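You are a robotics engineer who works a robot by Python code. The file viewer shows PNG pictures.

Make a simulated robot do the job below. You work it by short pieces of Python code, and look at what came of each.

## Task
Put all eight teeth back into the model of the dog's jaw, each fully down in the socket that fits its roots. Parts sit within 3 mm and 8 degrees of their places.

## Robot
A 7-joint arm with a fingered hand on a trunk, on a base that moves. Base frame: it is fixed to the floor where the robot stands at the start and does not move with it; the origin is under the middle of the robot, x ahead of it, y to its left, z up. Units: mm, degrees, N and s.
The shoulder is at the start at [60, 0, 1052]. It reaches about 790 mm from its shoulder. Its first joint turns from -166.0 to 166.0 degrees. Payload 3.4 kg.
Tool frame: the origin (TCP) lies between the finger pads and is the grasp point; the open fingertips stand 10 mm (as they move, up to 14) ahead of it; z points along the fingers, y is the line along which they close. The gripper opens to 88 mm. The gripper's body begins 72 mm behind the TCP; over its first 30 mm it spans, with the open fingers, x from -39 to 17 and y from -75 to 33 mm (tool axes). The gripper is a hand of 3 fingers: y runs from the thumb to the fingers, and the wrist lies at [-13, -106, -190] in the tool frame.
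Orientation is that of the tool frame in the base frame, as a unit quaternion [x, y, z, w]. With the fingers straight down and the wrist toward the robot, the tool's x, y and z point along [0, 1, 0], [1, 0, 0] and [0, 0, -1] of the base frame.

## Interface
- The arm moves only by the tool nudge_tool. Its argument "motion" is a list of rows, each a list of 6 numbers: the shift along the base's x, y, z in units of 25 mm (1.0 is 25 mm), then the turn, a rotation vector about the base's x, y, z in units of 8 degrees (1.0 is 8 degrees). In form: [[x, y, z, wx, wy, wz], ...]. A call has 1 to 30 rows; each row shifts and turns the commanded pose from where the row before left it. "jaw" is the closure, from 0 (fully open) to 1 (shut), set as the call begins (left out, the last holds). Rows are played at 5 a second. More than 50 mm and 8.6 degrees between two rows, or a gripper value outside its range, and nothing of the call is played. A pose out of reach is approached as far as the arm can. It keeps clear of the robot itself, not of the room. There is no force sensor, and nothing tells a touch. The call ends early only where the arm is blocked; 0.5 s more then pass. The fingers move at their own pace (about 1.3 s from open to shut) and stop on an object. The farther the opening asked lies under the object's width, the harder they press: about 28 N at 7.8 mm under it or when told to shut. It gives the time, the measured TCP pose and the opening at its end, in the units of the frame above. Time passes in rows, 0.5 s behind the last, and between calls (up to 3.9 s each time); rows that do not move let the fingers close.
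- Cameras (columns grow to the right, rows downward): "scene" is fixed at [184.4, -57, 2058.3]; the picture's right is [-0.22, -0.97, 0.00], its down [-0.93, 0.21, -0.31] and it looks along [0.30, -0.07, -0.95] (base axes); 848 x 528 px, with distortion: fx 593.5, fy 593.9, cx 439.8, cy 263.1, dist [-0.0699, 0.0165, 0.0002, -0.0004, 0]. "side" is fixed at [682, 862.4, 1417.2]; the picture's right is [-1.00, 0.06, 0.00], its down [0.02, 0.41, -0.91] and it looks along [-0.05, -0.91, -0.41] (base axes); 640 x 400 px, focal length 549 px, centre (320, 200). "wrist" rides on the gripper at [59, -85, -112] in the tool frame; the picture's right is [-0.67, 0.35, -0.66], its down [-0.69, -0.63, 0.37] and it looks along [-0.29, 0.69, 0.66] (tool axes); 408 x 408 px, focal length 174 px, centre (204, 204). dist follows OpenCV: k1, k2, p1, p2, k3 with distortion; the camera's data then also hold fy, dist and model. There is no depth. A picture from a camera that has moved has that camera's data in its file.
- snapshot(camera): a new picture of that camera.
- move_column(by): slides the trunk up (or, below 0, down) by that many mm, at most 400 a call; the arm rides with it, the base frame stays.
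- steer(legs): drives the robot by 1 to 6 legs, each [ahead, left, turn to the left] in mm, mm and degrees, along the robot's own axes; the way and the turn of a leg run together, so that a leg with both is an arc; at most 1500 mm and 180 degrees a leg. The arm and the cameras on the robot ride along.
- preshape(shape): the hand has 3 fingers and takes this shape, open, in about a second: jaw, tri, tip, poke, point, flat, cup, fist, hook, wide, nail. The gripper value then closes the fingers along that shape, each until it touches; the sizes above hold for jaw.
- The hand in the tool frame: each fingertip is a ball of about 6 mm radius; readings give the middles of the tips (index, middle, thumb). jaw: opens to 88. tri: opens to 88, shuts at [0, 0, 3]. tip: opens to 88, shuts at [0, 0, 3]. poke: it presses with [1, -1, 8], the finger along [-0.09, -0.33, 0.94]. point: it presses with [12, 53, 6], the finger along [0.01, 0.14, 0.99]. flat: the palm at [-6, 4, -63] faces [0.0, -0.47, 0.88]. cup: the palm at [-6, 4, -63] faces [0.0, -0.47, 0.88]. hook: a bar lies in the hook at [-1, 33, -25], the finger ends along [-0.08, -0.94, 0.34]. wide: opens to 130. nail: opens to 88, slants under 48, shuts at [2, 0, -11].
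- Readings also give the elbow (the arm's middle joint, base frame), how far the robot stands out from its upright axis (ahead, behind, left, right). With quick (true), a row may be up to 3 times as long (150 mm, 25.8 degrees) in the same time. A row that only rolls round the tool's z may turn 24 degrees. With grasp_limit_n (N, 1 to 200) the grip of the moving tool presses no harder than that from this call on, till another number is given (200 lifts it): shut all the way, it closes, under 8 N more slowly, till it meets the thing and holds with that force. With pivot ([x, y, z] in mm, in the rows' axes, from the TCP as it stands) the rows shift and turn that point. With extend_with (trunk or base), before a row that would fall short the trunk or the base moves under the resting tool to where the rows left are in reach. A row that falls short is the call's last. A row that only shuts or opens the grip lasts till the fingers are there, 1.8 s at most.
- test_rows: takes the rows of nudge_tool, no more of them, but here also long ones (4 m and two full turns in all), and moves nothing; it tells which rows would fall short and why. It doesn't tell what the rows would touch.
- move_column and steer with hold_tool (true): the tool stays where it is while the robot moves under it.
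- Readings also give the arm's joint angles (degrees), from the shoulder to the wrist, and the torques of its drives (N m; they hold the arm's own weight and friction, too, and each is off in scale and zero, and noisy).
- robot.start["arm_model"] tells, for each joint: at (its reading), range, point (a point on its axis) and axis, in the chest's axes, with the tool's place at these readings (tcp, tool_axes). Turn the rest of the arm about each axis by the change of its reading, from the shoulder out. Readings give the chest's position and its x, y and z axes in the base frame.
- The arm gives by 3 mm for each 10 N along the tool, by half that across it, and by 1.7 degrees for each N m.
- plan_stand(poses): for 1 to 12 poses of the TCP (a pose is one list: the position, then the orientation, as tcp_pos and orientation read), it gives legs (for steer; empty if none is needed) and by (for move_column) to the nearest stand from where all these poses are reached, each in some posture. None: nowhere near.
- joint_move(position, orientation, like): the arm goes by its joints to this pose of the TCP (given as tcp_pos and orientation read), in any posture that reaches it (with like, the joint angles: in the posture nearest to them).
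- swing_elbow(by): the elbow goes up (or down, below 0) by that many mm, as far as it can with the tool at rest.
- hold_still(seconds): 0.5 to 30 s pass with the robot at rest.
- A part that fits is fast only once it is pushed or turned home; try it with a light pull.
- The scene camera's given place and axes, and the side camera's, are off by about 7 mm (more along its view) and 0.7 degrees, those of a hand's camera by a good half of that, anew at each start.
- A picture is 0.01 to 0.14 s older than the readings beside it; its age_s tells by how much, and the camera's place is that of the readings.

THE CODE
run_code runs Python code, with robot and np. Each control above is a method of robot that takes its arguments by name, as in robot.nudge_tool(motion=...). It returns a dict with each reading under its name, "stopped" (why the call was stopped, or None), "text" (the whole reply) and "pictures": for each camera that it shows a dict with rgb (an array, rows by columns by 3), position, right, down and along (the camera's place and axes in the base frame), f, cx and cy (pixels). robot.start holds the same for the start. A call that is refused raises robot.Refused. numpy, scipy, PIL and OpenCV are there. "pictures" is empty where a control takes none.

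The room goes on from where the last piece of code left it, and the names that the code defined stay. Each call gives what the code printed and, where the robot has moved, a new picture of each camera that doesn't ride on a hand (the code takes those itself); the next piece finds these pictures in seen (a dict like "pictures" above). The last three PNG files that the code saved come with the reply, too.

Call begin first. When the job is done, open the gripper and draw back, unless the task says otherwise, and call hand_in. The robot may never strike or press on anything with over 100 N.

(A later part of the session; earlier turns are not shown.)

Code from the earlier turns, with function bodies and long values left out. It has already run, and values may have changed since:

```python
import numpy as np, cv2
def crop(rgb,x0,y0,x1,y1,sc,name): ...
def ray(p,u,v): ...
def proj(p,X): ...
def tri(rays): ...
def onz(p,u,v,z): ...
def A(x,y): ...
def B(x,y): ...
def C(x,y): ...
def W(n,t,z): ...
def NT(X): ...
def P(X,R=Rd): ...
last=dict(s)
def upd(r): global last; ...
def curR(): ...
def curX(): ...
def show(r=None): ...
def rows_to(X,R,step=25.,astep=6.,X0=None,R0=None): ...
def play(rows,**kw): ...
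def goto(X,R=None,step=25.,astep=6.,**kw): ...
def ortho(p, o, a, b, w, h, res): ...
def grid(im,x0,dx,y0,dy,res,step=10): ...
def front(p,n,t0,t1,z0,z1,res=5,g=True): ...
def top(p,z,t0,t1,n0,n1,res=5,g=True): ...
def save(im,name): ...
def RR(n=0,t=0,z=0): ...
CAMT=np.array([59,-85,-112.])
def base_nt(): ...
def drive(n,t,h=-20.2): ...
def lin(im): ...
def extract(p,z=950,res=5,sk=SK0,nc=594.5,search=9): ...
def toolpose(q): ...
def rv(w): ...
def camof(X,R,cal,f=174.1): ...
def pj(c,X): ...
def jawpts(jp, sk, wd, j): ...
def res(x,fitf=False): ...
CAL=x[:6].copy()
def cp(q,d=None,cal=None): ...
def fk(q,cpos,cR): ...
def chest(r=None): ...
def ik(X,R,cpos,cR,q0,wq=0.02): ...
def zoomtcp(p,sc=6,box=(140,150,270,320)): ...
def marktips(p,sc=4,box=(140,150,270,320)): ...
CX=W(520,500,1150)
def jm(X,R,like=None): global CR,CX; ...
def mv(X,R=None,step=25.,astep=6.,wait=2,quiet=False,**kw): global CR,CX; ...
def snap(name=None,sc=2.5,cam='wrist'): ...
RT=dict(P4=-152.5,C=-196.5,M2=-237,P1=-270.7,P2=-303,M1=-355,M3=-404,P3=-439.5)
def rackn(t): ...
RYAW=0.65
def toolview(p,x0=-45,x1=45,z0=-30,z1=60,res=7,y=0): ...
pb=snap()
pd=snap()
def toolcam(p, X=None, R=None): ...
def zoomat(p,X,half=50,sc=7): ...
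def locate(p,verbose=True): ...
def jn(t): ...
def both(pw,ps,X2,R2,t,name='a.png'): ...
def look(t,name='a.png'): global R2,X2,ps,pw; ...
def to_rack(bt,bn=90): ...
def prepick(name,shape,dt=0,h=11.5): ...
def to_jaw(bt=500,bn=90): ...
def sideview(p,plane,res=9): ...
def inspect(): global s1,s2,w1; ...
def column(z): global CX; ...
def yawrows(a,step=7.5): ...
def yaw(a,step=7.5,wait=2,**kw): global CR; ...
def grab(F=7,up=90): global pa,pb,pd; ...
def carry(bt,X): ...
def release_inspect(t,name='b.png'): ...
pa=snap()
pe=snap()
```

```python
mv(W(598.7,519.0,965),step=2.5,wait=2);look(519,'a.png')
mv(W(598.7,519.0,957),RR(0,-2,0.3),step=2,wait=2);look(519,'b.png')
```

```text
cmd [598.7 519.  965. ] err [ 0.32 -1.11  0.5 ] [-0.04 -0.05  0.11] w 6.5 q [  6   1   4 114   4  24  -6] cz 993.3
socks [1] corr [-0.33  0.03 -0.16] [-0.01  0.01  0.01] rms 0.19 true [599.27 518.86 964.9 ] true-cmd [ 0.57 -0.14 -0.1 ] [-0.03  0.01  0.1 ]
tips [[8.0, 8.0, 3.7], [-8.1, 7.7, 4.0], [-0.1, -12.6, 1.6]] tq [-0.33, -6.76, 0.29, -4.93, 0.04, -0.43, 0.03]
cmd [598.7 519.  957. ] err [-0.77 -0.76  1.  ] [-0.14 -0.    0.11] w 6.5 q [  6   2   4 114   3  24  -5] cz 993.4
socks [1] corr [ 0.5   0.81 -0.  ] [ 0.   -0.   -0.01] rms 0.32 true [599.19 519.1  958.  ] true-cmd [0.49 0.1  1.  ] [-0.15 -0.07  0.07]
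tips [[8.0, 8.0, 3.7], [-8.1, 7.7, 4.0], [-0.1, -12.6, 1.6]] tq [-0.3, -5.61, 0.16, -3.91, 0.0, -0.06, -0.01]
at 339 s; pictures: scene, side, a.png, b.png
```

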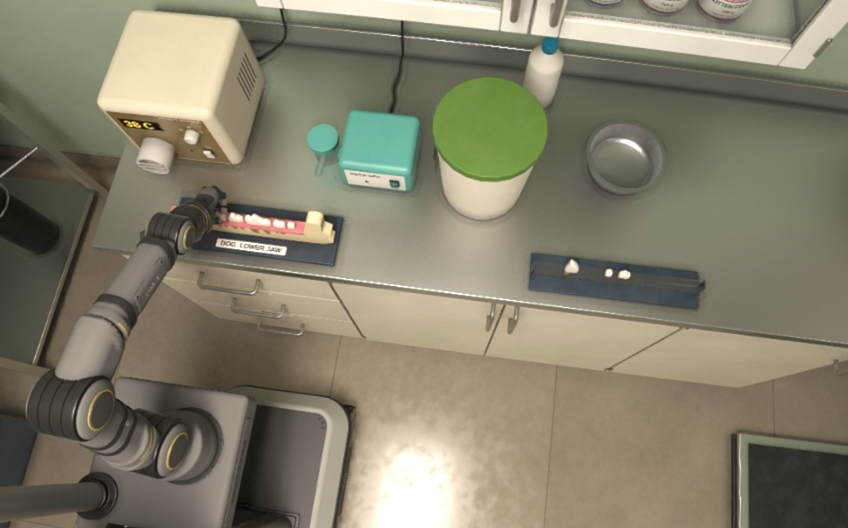

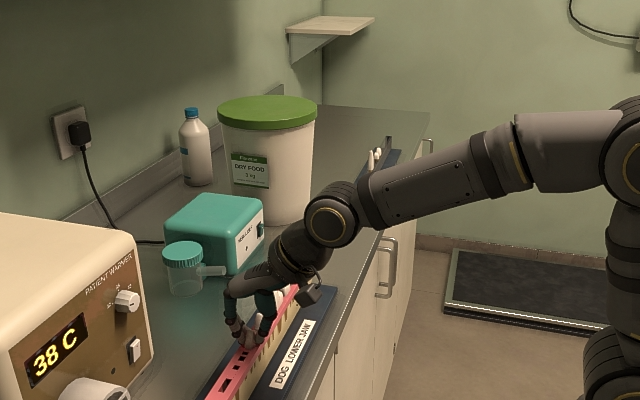

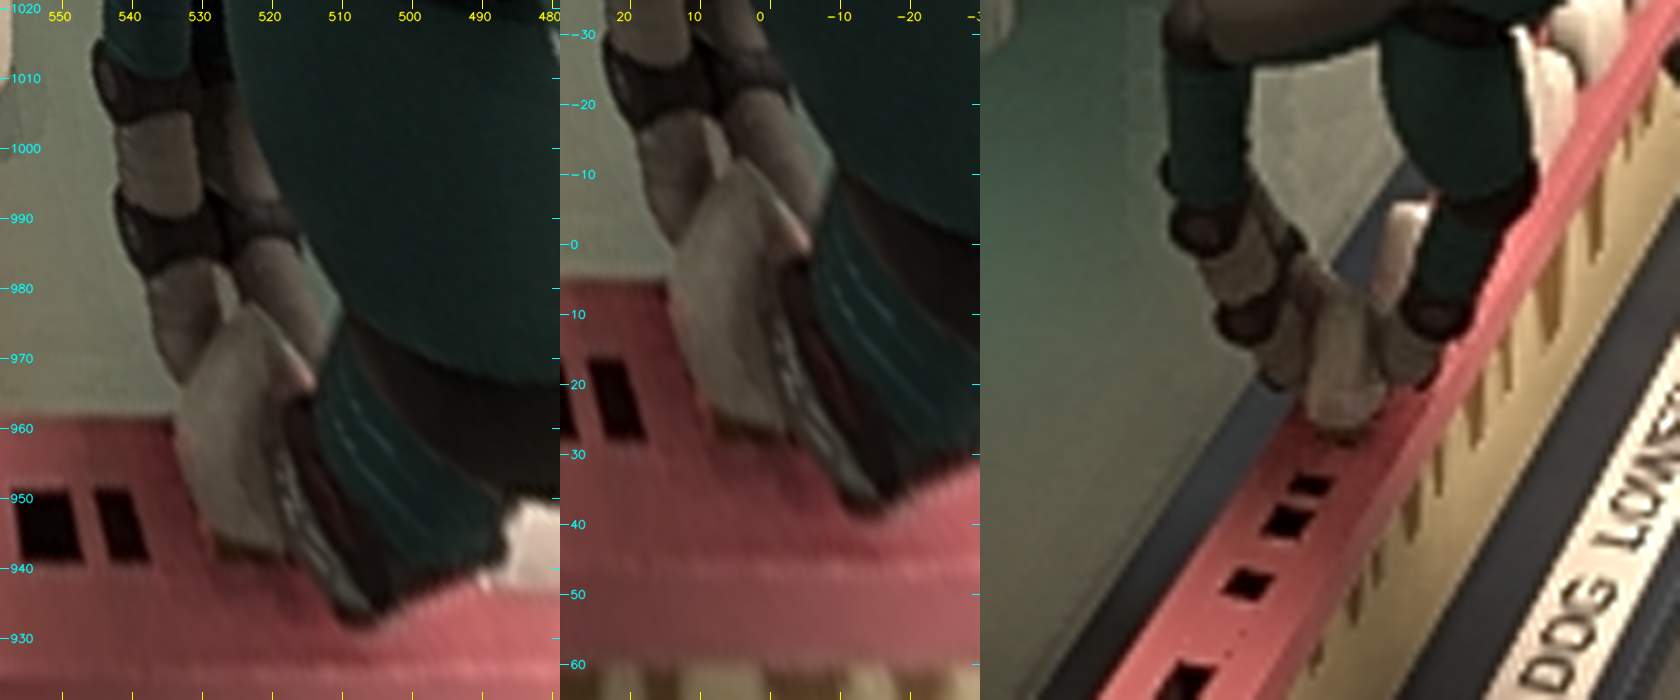

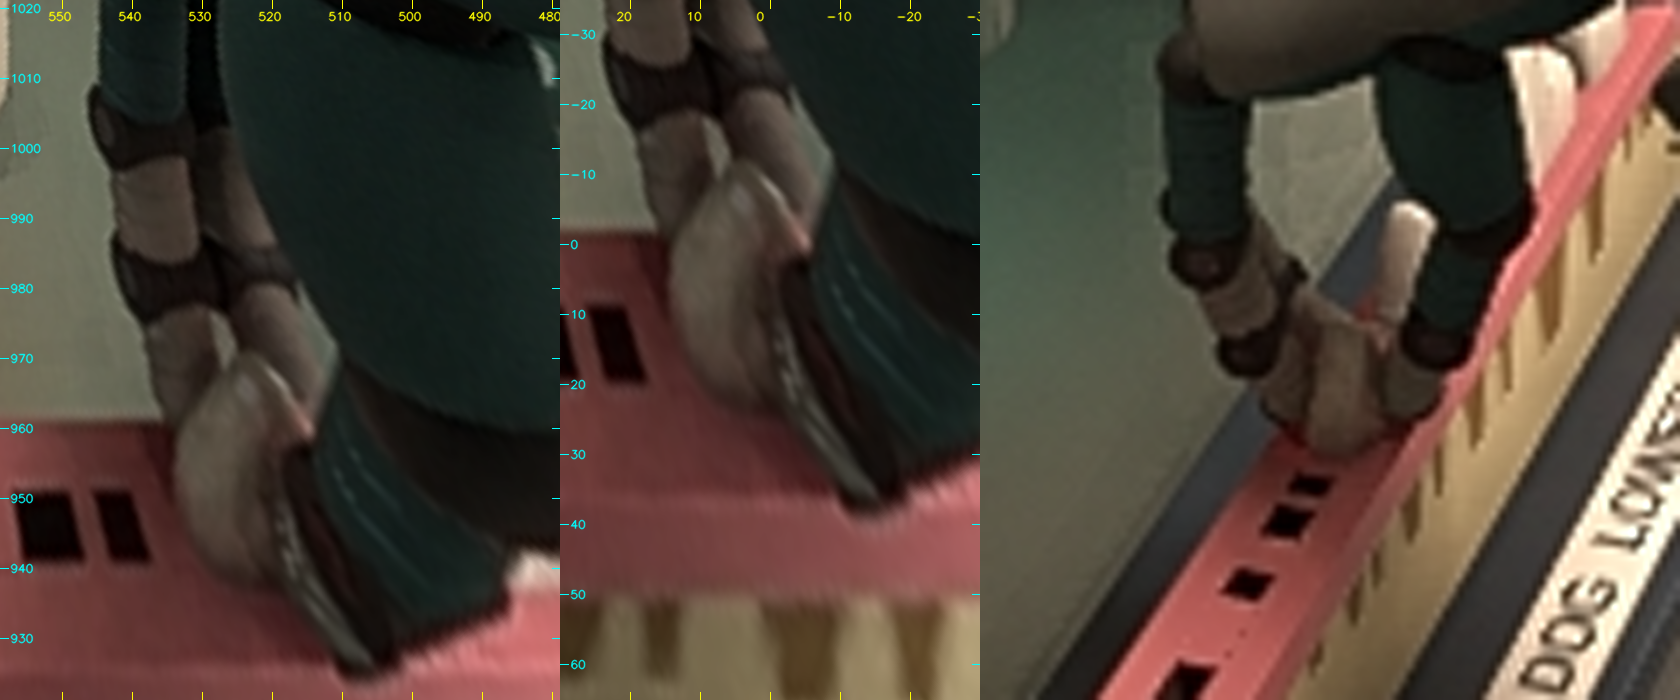

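```python
mv(W(598.7,519.0,956),step=1,wait=2)
release_inspect(519)
to_rack(-290)
jm(W(600,-300,1040),RR(z=0));mv(CX,jaw=0.9,wait=1,quiet=True)
cl=[]
for X,a in [((630,-305,1000),(-50,0,45)),((645,-300,975),(-55,0,50)),((655,-295,960),(-58,0,52))]:
    R=RR(*a);print('cam',NT(W(*X)+R@CAMT),'wrist',NT(W(*X)+R@np.array([-13,-106,-190.])),'thumb',NT(W(*X)+R@np.array([0,-30,-40.])),'body',NT(W(*X)+R@np.array([17,-75,-72.])),proj(camof(W(*X),R,CAL),W(587,-271,935)))
```

```text
cmd [598.7 519.  956. ] err [-0.74 -0.85  1.7 ] [-0.21 -0.09  0.11] w 6.5 q [  6   2   4 114   3  24  -5] cz 993.4
socks [1, 2, 3] corr [0.58 0.15 0.56] [0.01 0.01 0.03] rms 0.36 true [ 626.41  508.86 1014.55] true-cmd [ 1.41 -0.14 -0.45] [0.03 0.13 0.11]
tips [[8.1, 23.0, 3.8], [-8.0, 23.2, 2.3], [-0.1, -24.2, 3.0]] tq [-0.38, -7.75, 0.32, -5.03, 0.03, -0.53, 0.07]
base (array([  82.5 , -299.54]), -20.0)
cam [ 482.41 -277.62 1026.8 ] wrist [ 458.04 -282.94 1132.09] thumb [ 587.12 -304.55 1025.71] body [ 530.24 -311.31 1033.26] [[107.   162.19]]
cam [ 494.16 -284.39  990.91] wrist [ 463.35 -285.95 1094.63] thumb [ 600.62 -301.92  997.94] body [ 544.14 -313.27 1002.37] [[134.32 164.2 ]]
cam [ 503.19 -284.26  969.32] wrist [ 468.2  -283.57 1071.71] thumb [ 609.8  -297.76  981.2 ] body [ 553.61 -310.96  983.74] [[156.02 173.07]]
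at 354 s; pictures: scene, side, b.png
```

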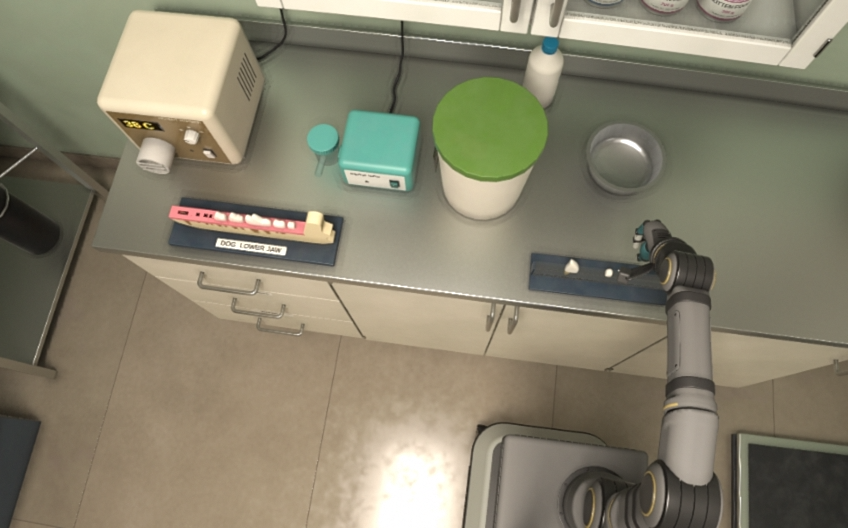

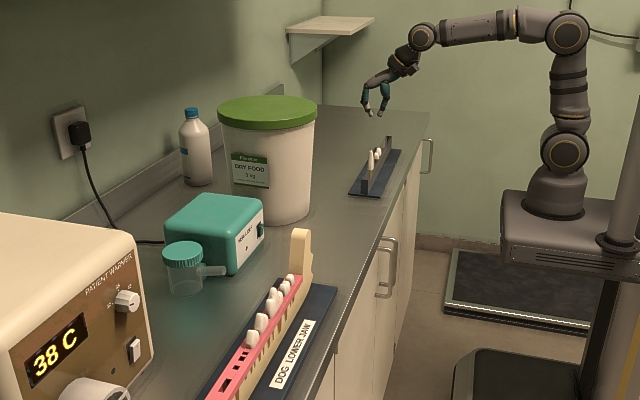

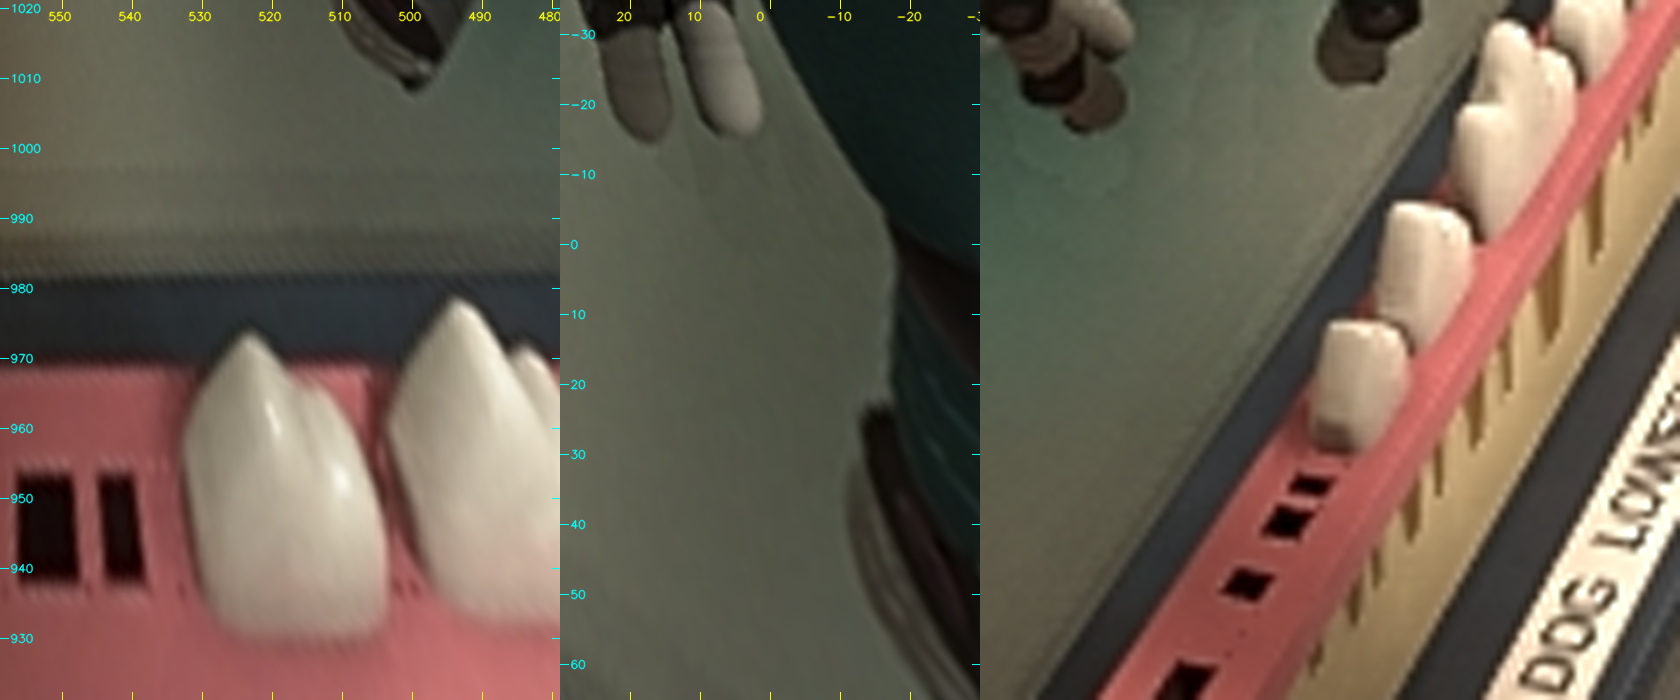

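```python
mv(W(630,-290,1030),RR(-55,0,50),wait=0,quiet=True)
mv(W(655,-286.5,980),wait=3);c1=cp(snap());print(NT(c1['position']))
im=front(c1,rackn(-271),-320,-250,900,960,14)
mv(W(630,-290,1030),wait=0,quiet=True)
mv(W(590,-300,1040),RR(z=RYAW),wait=0,quiet=True)
a=front(c1,rackn(-271),-270.7-12,-270.7+12,900,960,14,g=False)
save(np.hstack([im,a,a[:,::-1]]),'a.png')
```

```text
cmd [ 655.  -286.5  980. ] err [ 0.96 -0.24  2.  ] [ 0.01 -0.02  0.14] w 7.9 q [122  -8 124 120 -24  -8 -37] cz 992.5
[ 510.38 -271.    998.63]
at 365 s; pictures: scene, side, a.png
```

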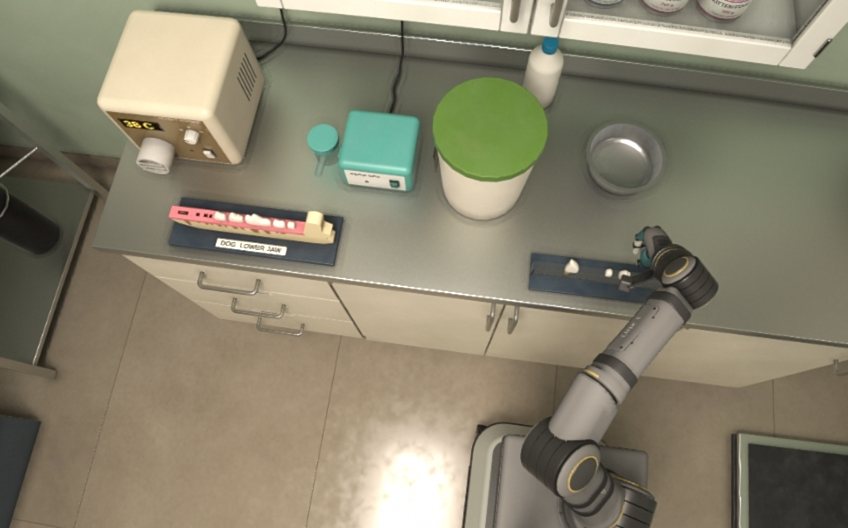

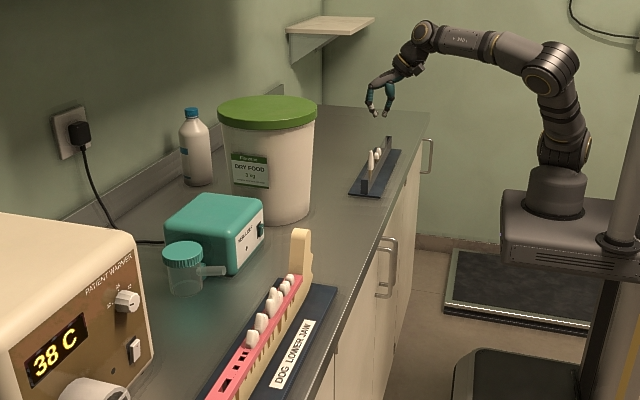

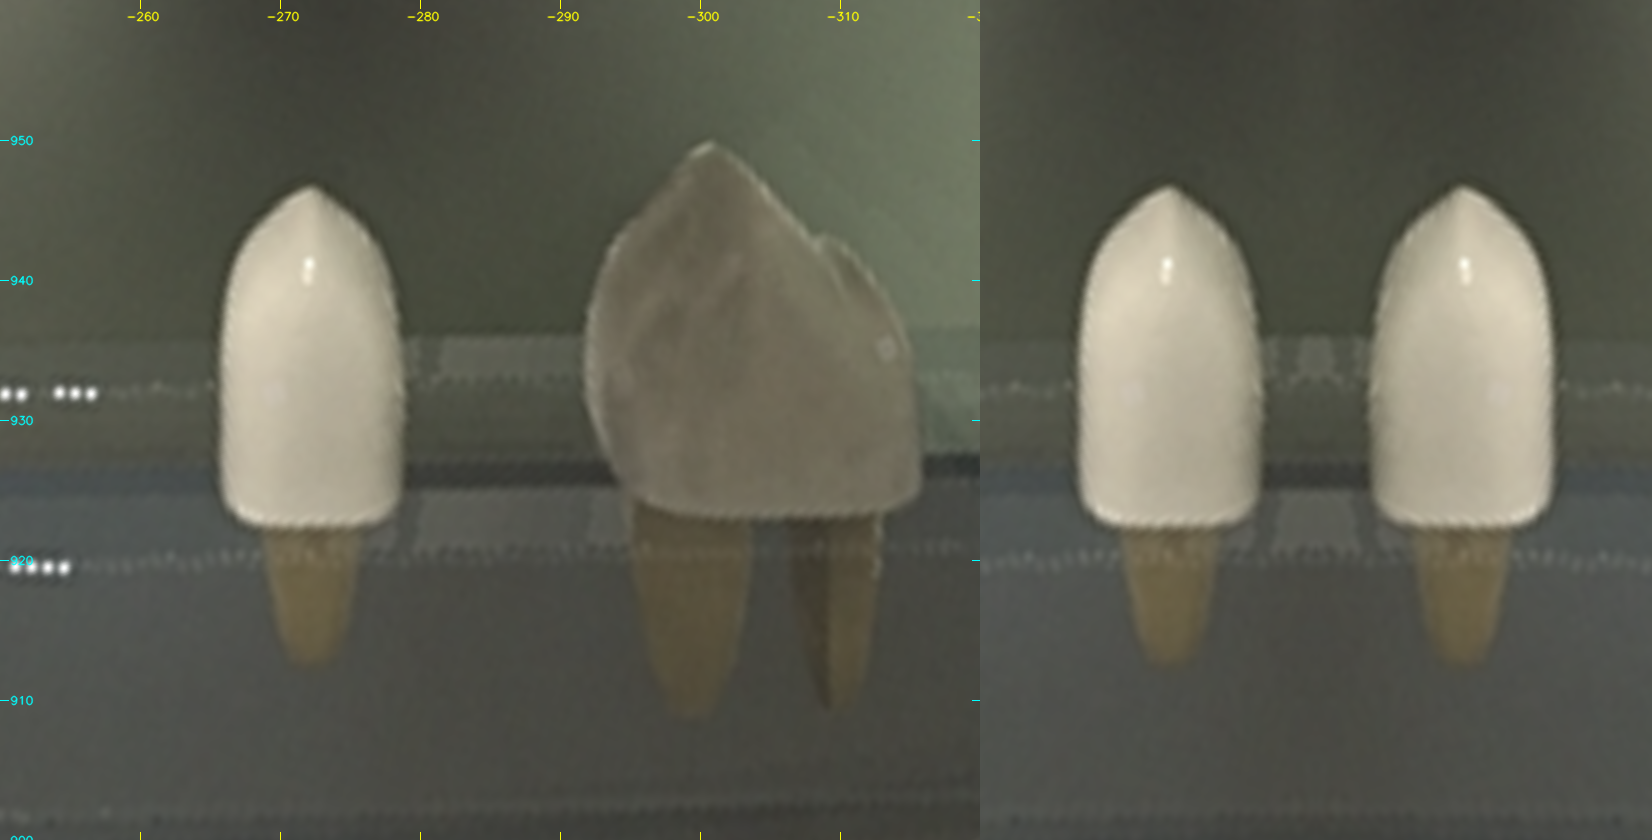

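```python
mv(W(540,-300,1130),wait=0,quiet=True)
jm(W(540,-303,1130),RR(z=RYAW));show()
RT['P2']=-303.5;RT['P1']=-271.4
pa=prepick('P2','tri',h=10)
save(np.hstack([toolview(pa),marktips(pa,5)[:630]]),'a.png')
```

```text
t=369.8 ntz [ 539.35 -302.57 1129.2 ] rot vs Rd [0.07 0.09 0.41] w 7.9 base [-25.9, -309.3, -20.0] q [2.0, -10.9, -1.9, 95.4, 2.6, 58.7, -4.8]
cmd [ 588.34 -303.5   938.5 ] err [ 2.47 -0.49 -0.6 ] [ 0.    0.   -0.15] w 31.9 q [  2   4  -2 116   6  24  -9] cz 992.9
at 375 s; pictures: scene, side, a.png
```

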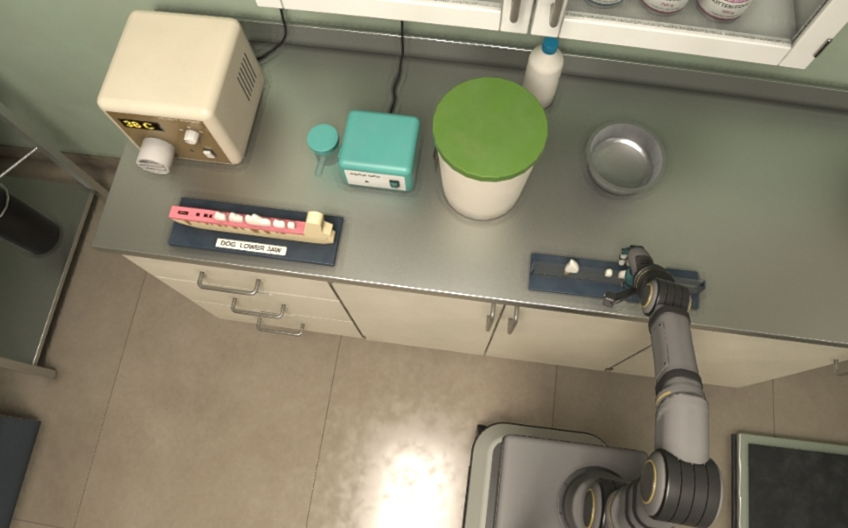

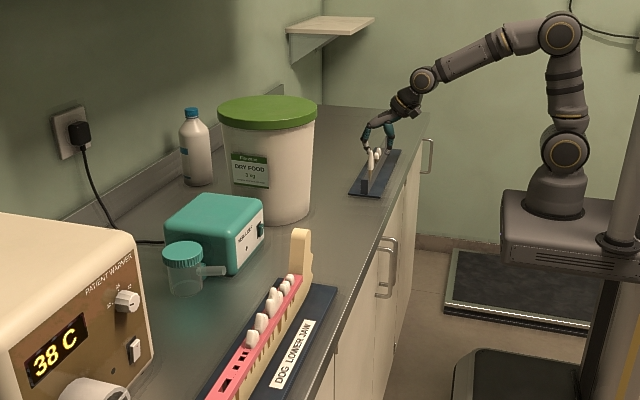

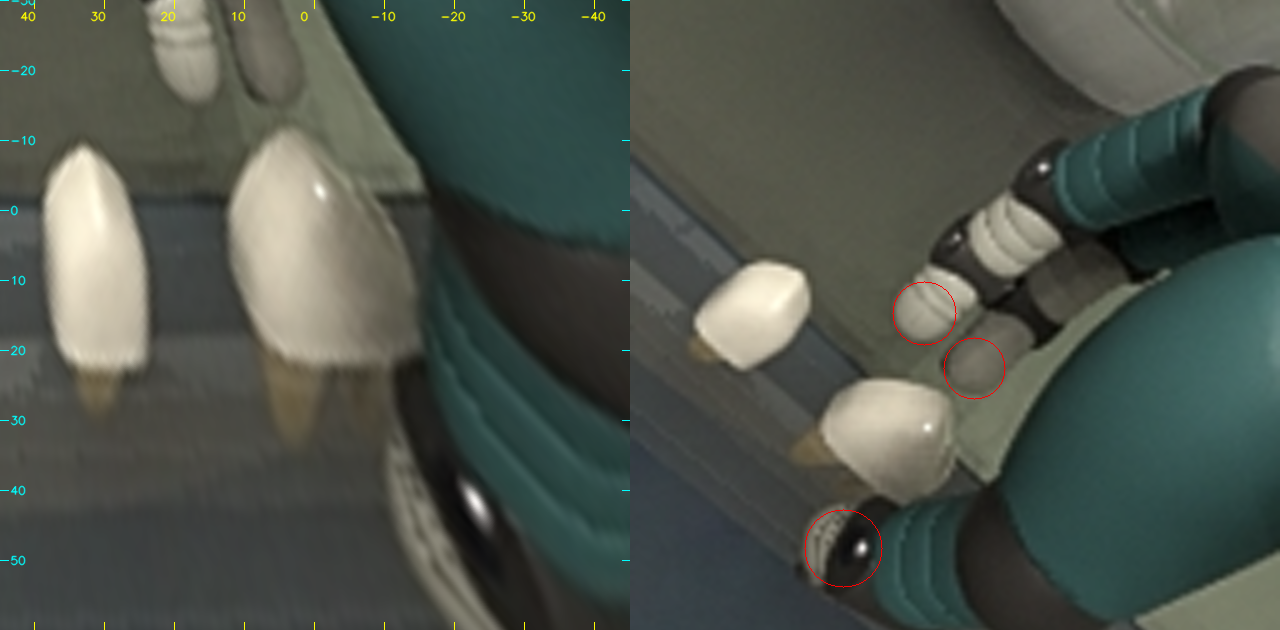

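```python
mv(CX+W(-0.4,0,0.3),wait=1)
grab(7,100)
carry(530,W(598.8,548,1050));print(last['clock'])
mv(W(598.8,548,988),step=12,wait=3);look(548,'b.png')
```

```text
cmd [ 587.94 -303.5   938.8 ] err [-0.13 -0.74 -1.5 ] [ 0.    0.   -0.15] w 31.9 q [  2   4  -2 116   6  24  -9] cz 992.9
cmd [ 587.94 -303.5   938.8 ] err [-0.23 -0.78 -1.  ] [ 0.    0.   -0.15] w 5.2 q [  2   4  -2 116   6  24  -9] cz 992.9
[[7.1, 10.6, 3.8], [-6.6, 9.4, 3.8], [0.0, -9.6, 2.9]] 4.0 378.4
[[7.1, 10.6, 3.8], [-6.6, 9.4, 3.8], [0.0, -9.6, 2.9]] 3.5 380.7
base (array([ 86.4 , 525.67]), -19.2)
387.4
cmd [598.8 548.  988. ] err [ 0.59 -0.13  1.7 ] [-0.09  0.07 -0.05] w 4.9 q [  0   2   1 108  -2  33   2] cz 992.3
socks [1, 2, 3] corr [-0.23  0.01 -0.04] [-0.    0.01 -0.  ] rms 0.15 true [599.39 548.67 989.16] true-cmd [0.59 0.67 1.16] [-0.11  0.05 -0.11]
tips [[7.2, 9.6, 2.9], [-6.6, 9.4, 3.8], [0.0, -9.6, 2.9]] tq [-0.72, -7.19, 0.49, -4.92, -0.06, -0.55, 0.06]
at 390 s; pictures: scene, side, a.png, b.png
```

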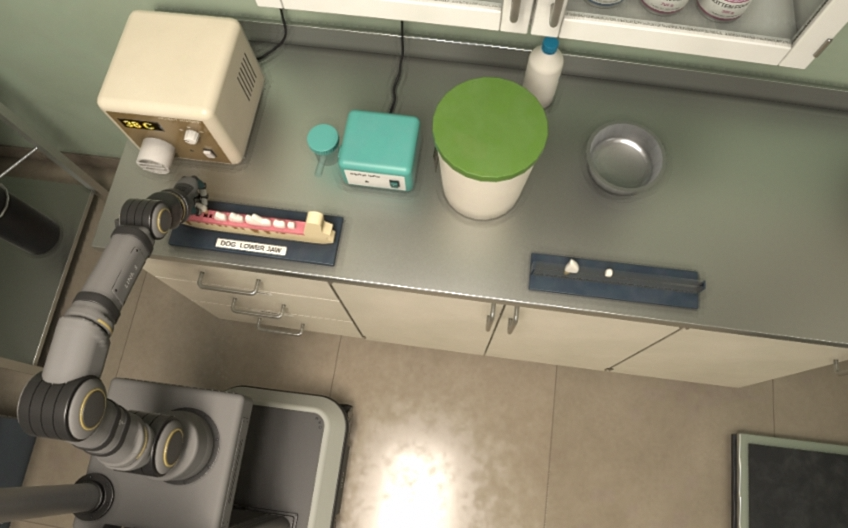

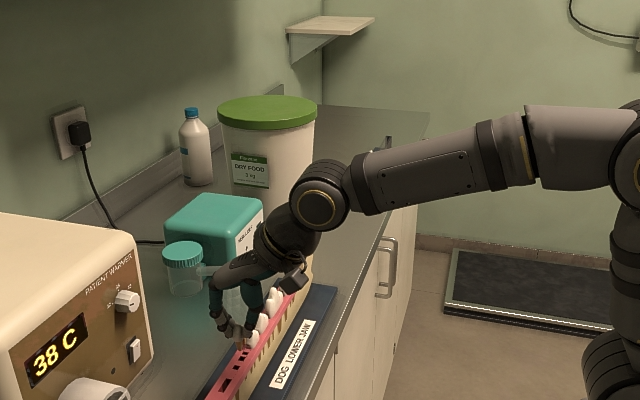

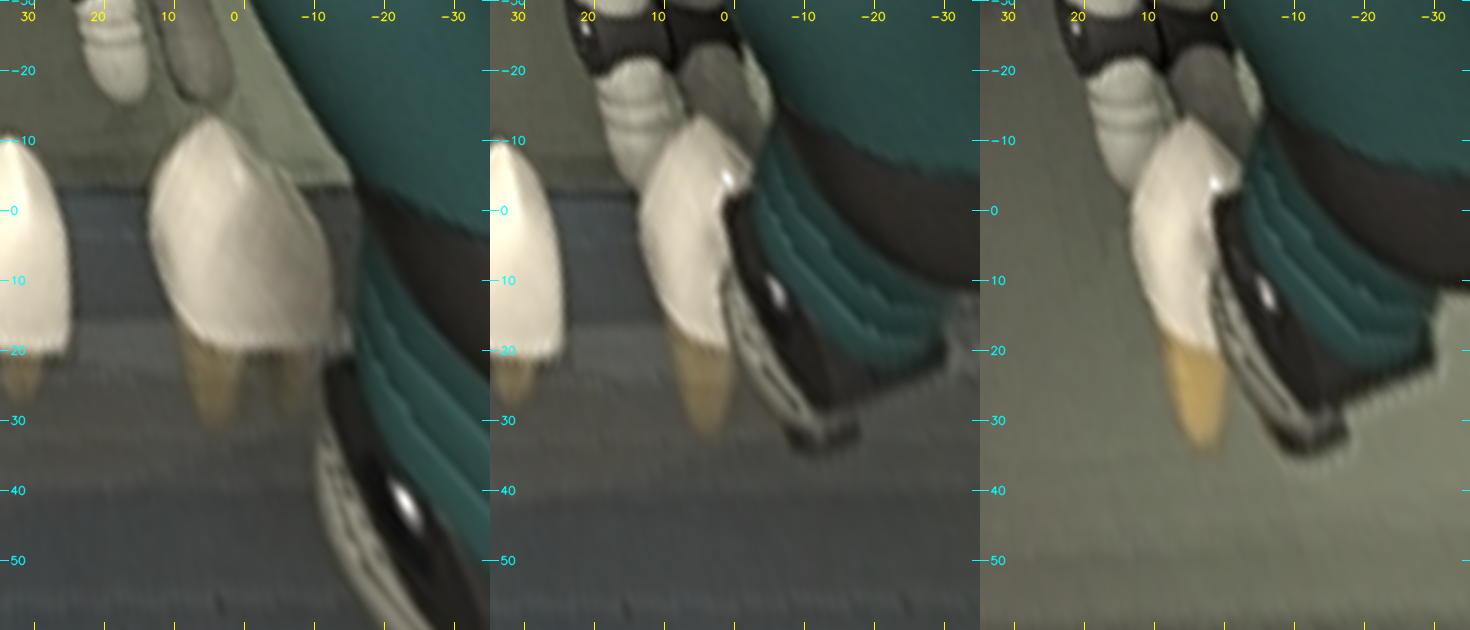

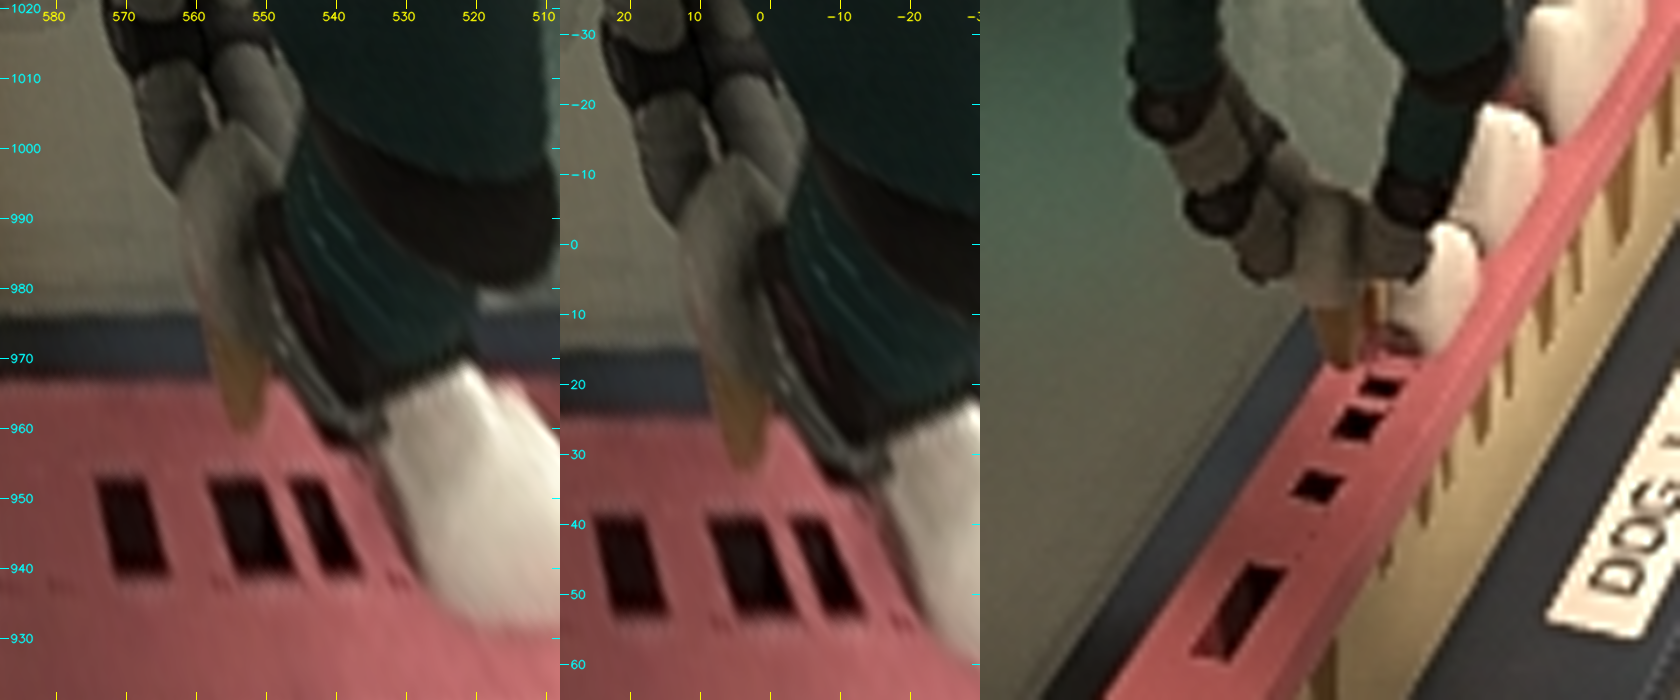

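```python
mv(W(597.8,547,978),step=3,wait=2);look(548,'a.png')
```

```text
cmd [597.8 547.  978. ] err [0.63 0.3  0.5 ] [-0.09  0.07 -0.05] w 4.9 q [  0   2   1 109  -2  31   2] cz 992.3
no sockets
tips [[7.2, 9.6, 2.9], [-6.6, 9.4, 3.8], [0.0, -9.6, 2.9]] tq [-0.37, -6.6, 0.26, -5.08, -0.01, -0.5, 0.03]
at 391 s; pictures: scene, side, a.png
```

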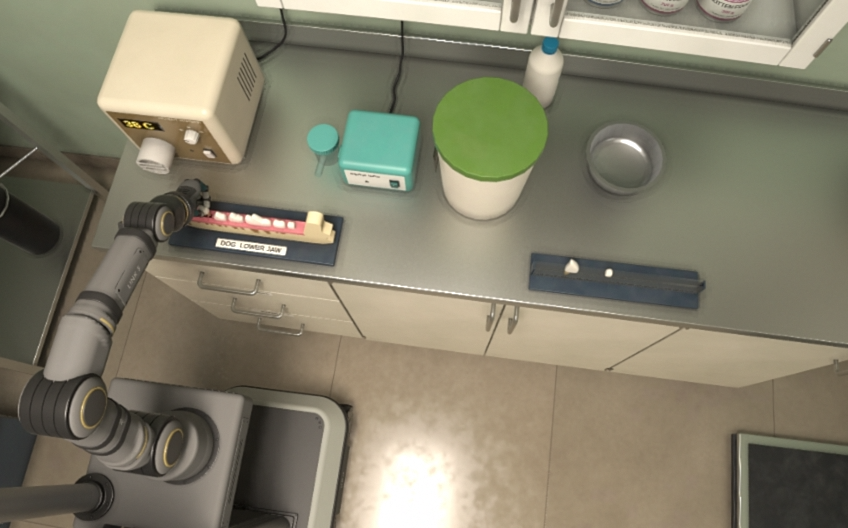

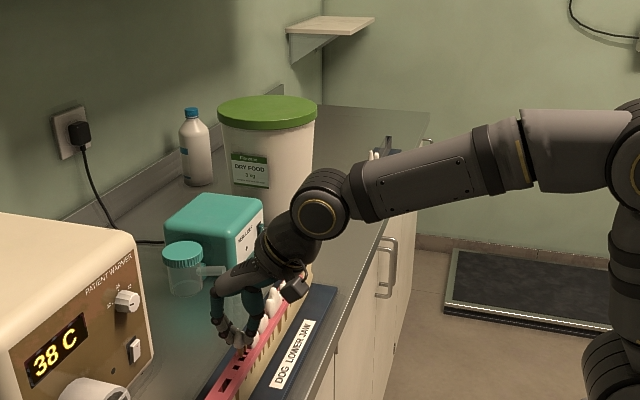

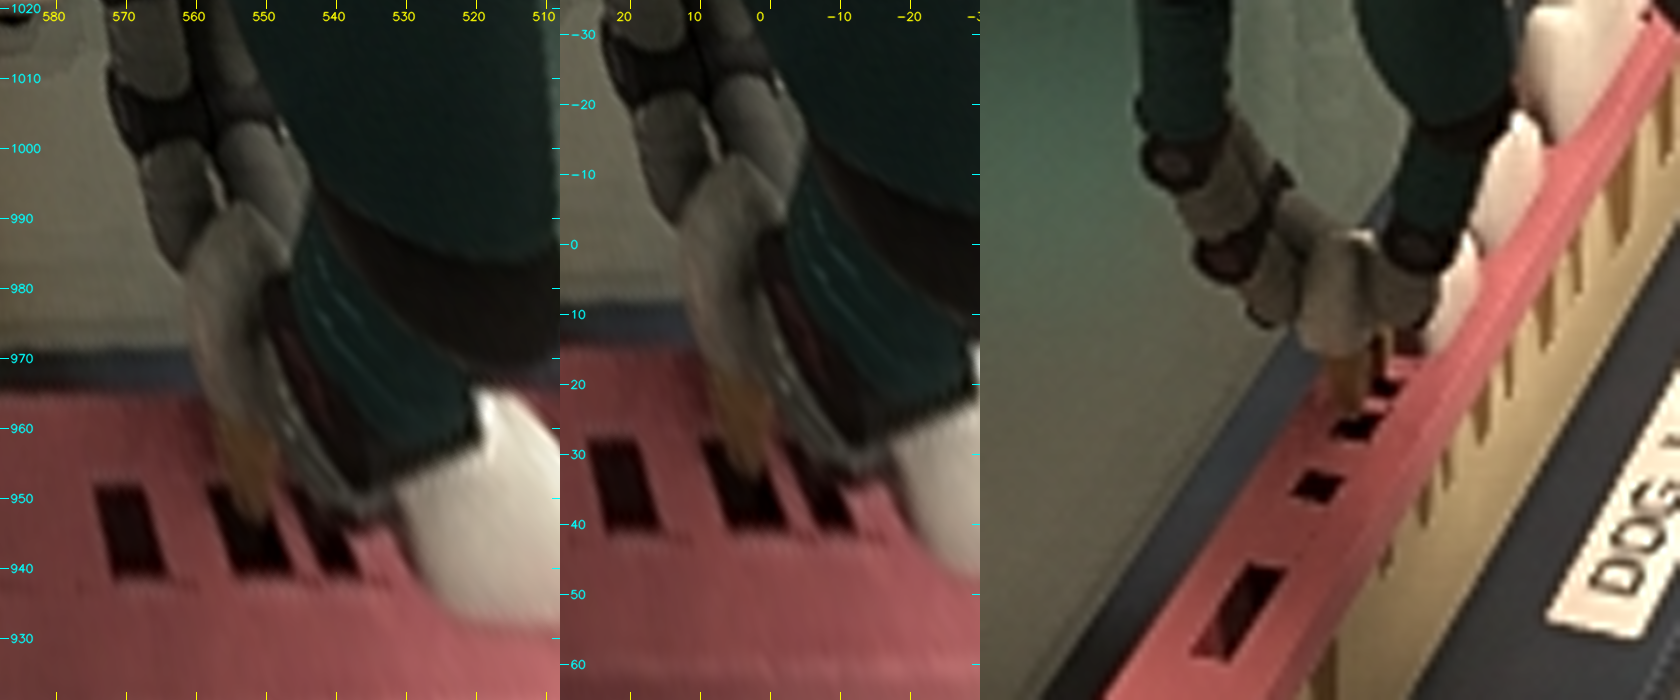

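```python
mv(W(597.2,547,966),step=2.5,wait=2);look(548,'a.png')
```

```text
cmd [597.2 547.  966. ] err [ 0.02 -0.47 -0.4 ] [-0.09  0.07 -0.05] w 3.8 q [  0   3   1 111  -2  29   2] cz 992.3
no sockets
tips [[7.4, 10.7, 4.2], [-7.7, 9.7, 4.6], [0.7, -8.9, 3.4]] tq [-0.46, -7.06, 0.34, -4.69, 0.02, -0.39, 0.04]
at 393 s; pictures: scene, side, a.png
```

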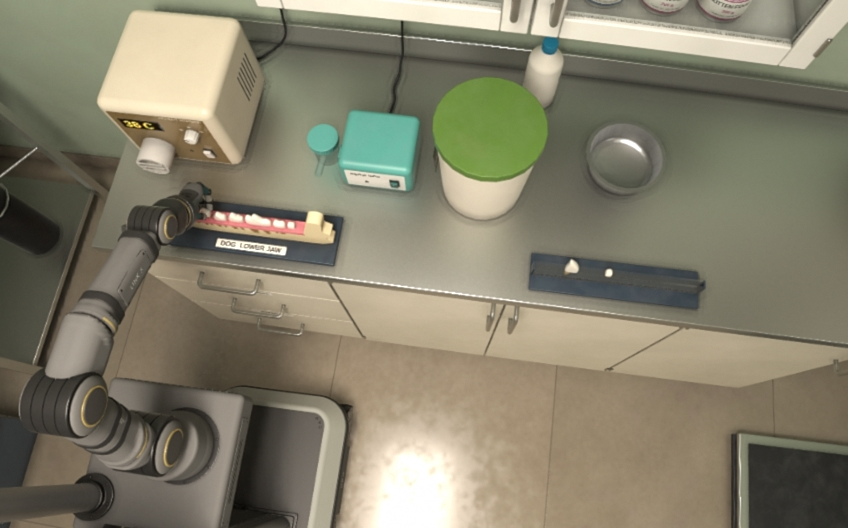

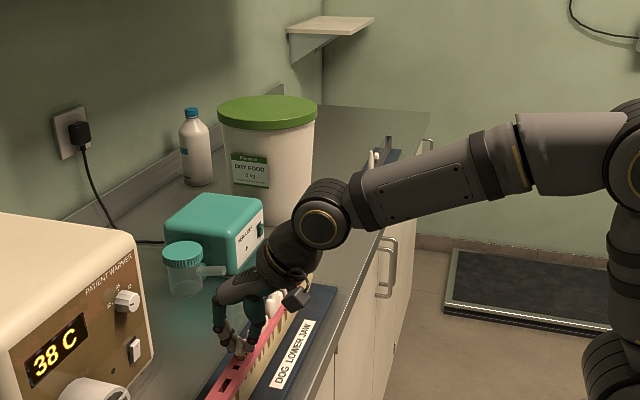

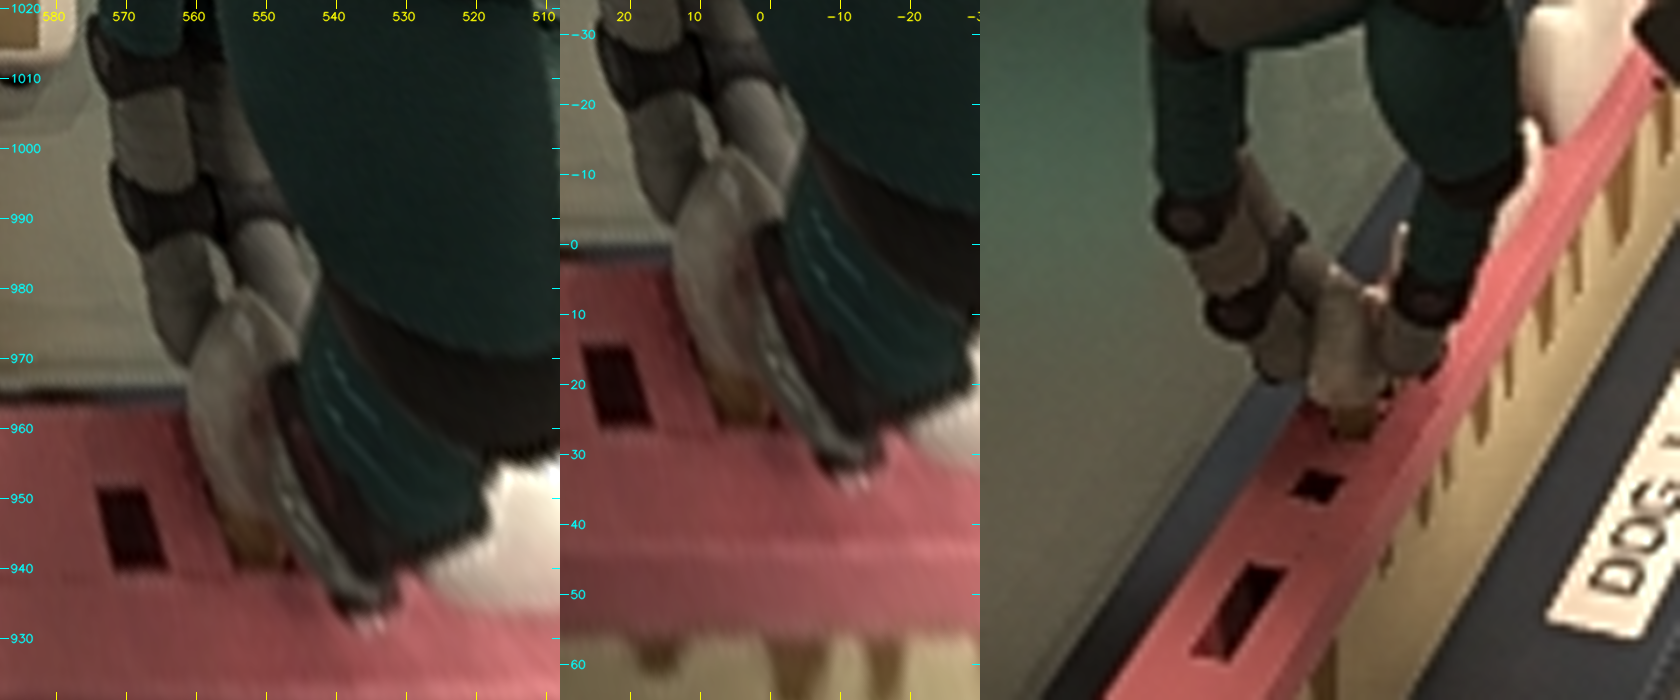

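```python
mv(W(597.7,547,960),step=2,wait=2);look(548,'a.png')
mv(W(597.7,547,955.5),step=1.5,wait=2);look(548,'b.png')
```

```text
cmd [597.7 547.  960. ] err [ 0.08 -0.26  1.4 ] [-0.09  0.07 -0.05] w 3.8 q [  0   3   1 112  -2  28   2] cz 992.3
no sockets
tips [[7.4, 10.7, 4.2], [-7.7, 9.7, 4.6], [0.7, -8.9, 3.4]] tq [-0.08, -6.51, 0.27, -5.32, 0.12, -0.48, 0.03]
cmd [597.7 547.  955.5] err [-0.92  0.44  1.5 ] [-0.09  0.07 -0.05] w 3.8 q [  0   4   1 112  -2  28   2] cz 992.3
no sockets
tips [[8.2, 10.4, 3.4], [-7.7, 9.7, 4.6], [0.7, -8.9, 3.4]] tq [-0.86, -5.7, 0.73, -4.33, 0.13, -0.47, 0.08]
at 395 s; pictures: scene, side, a.png, b.png
```

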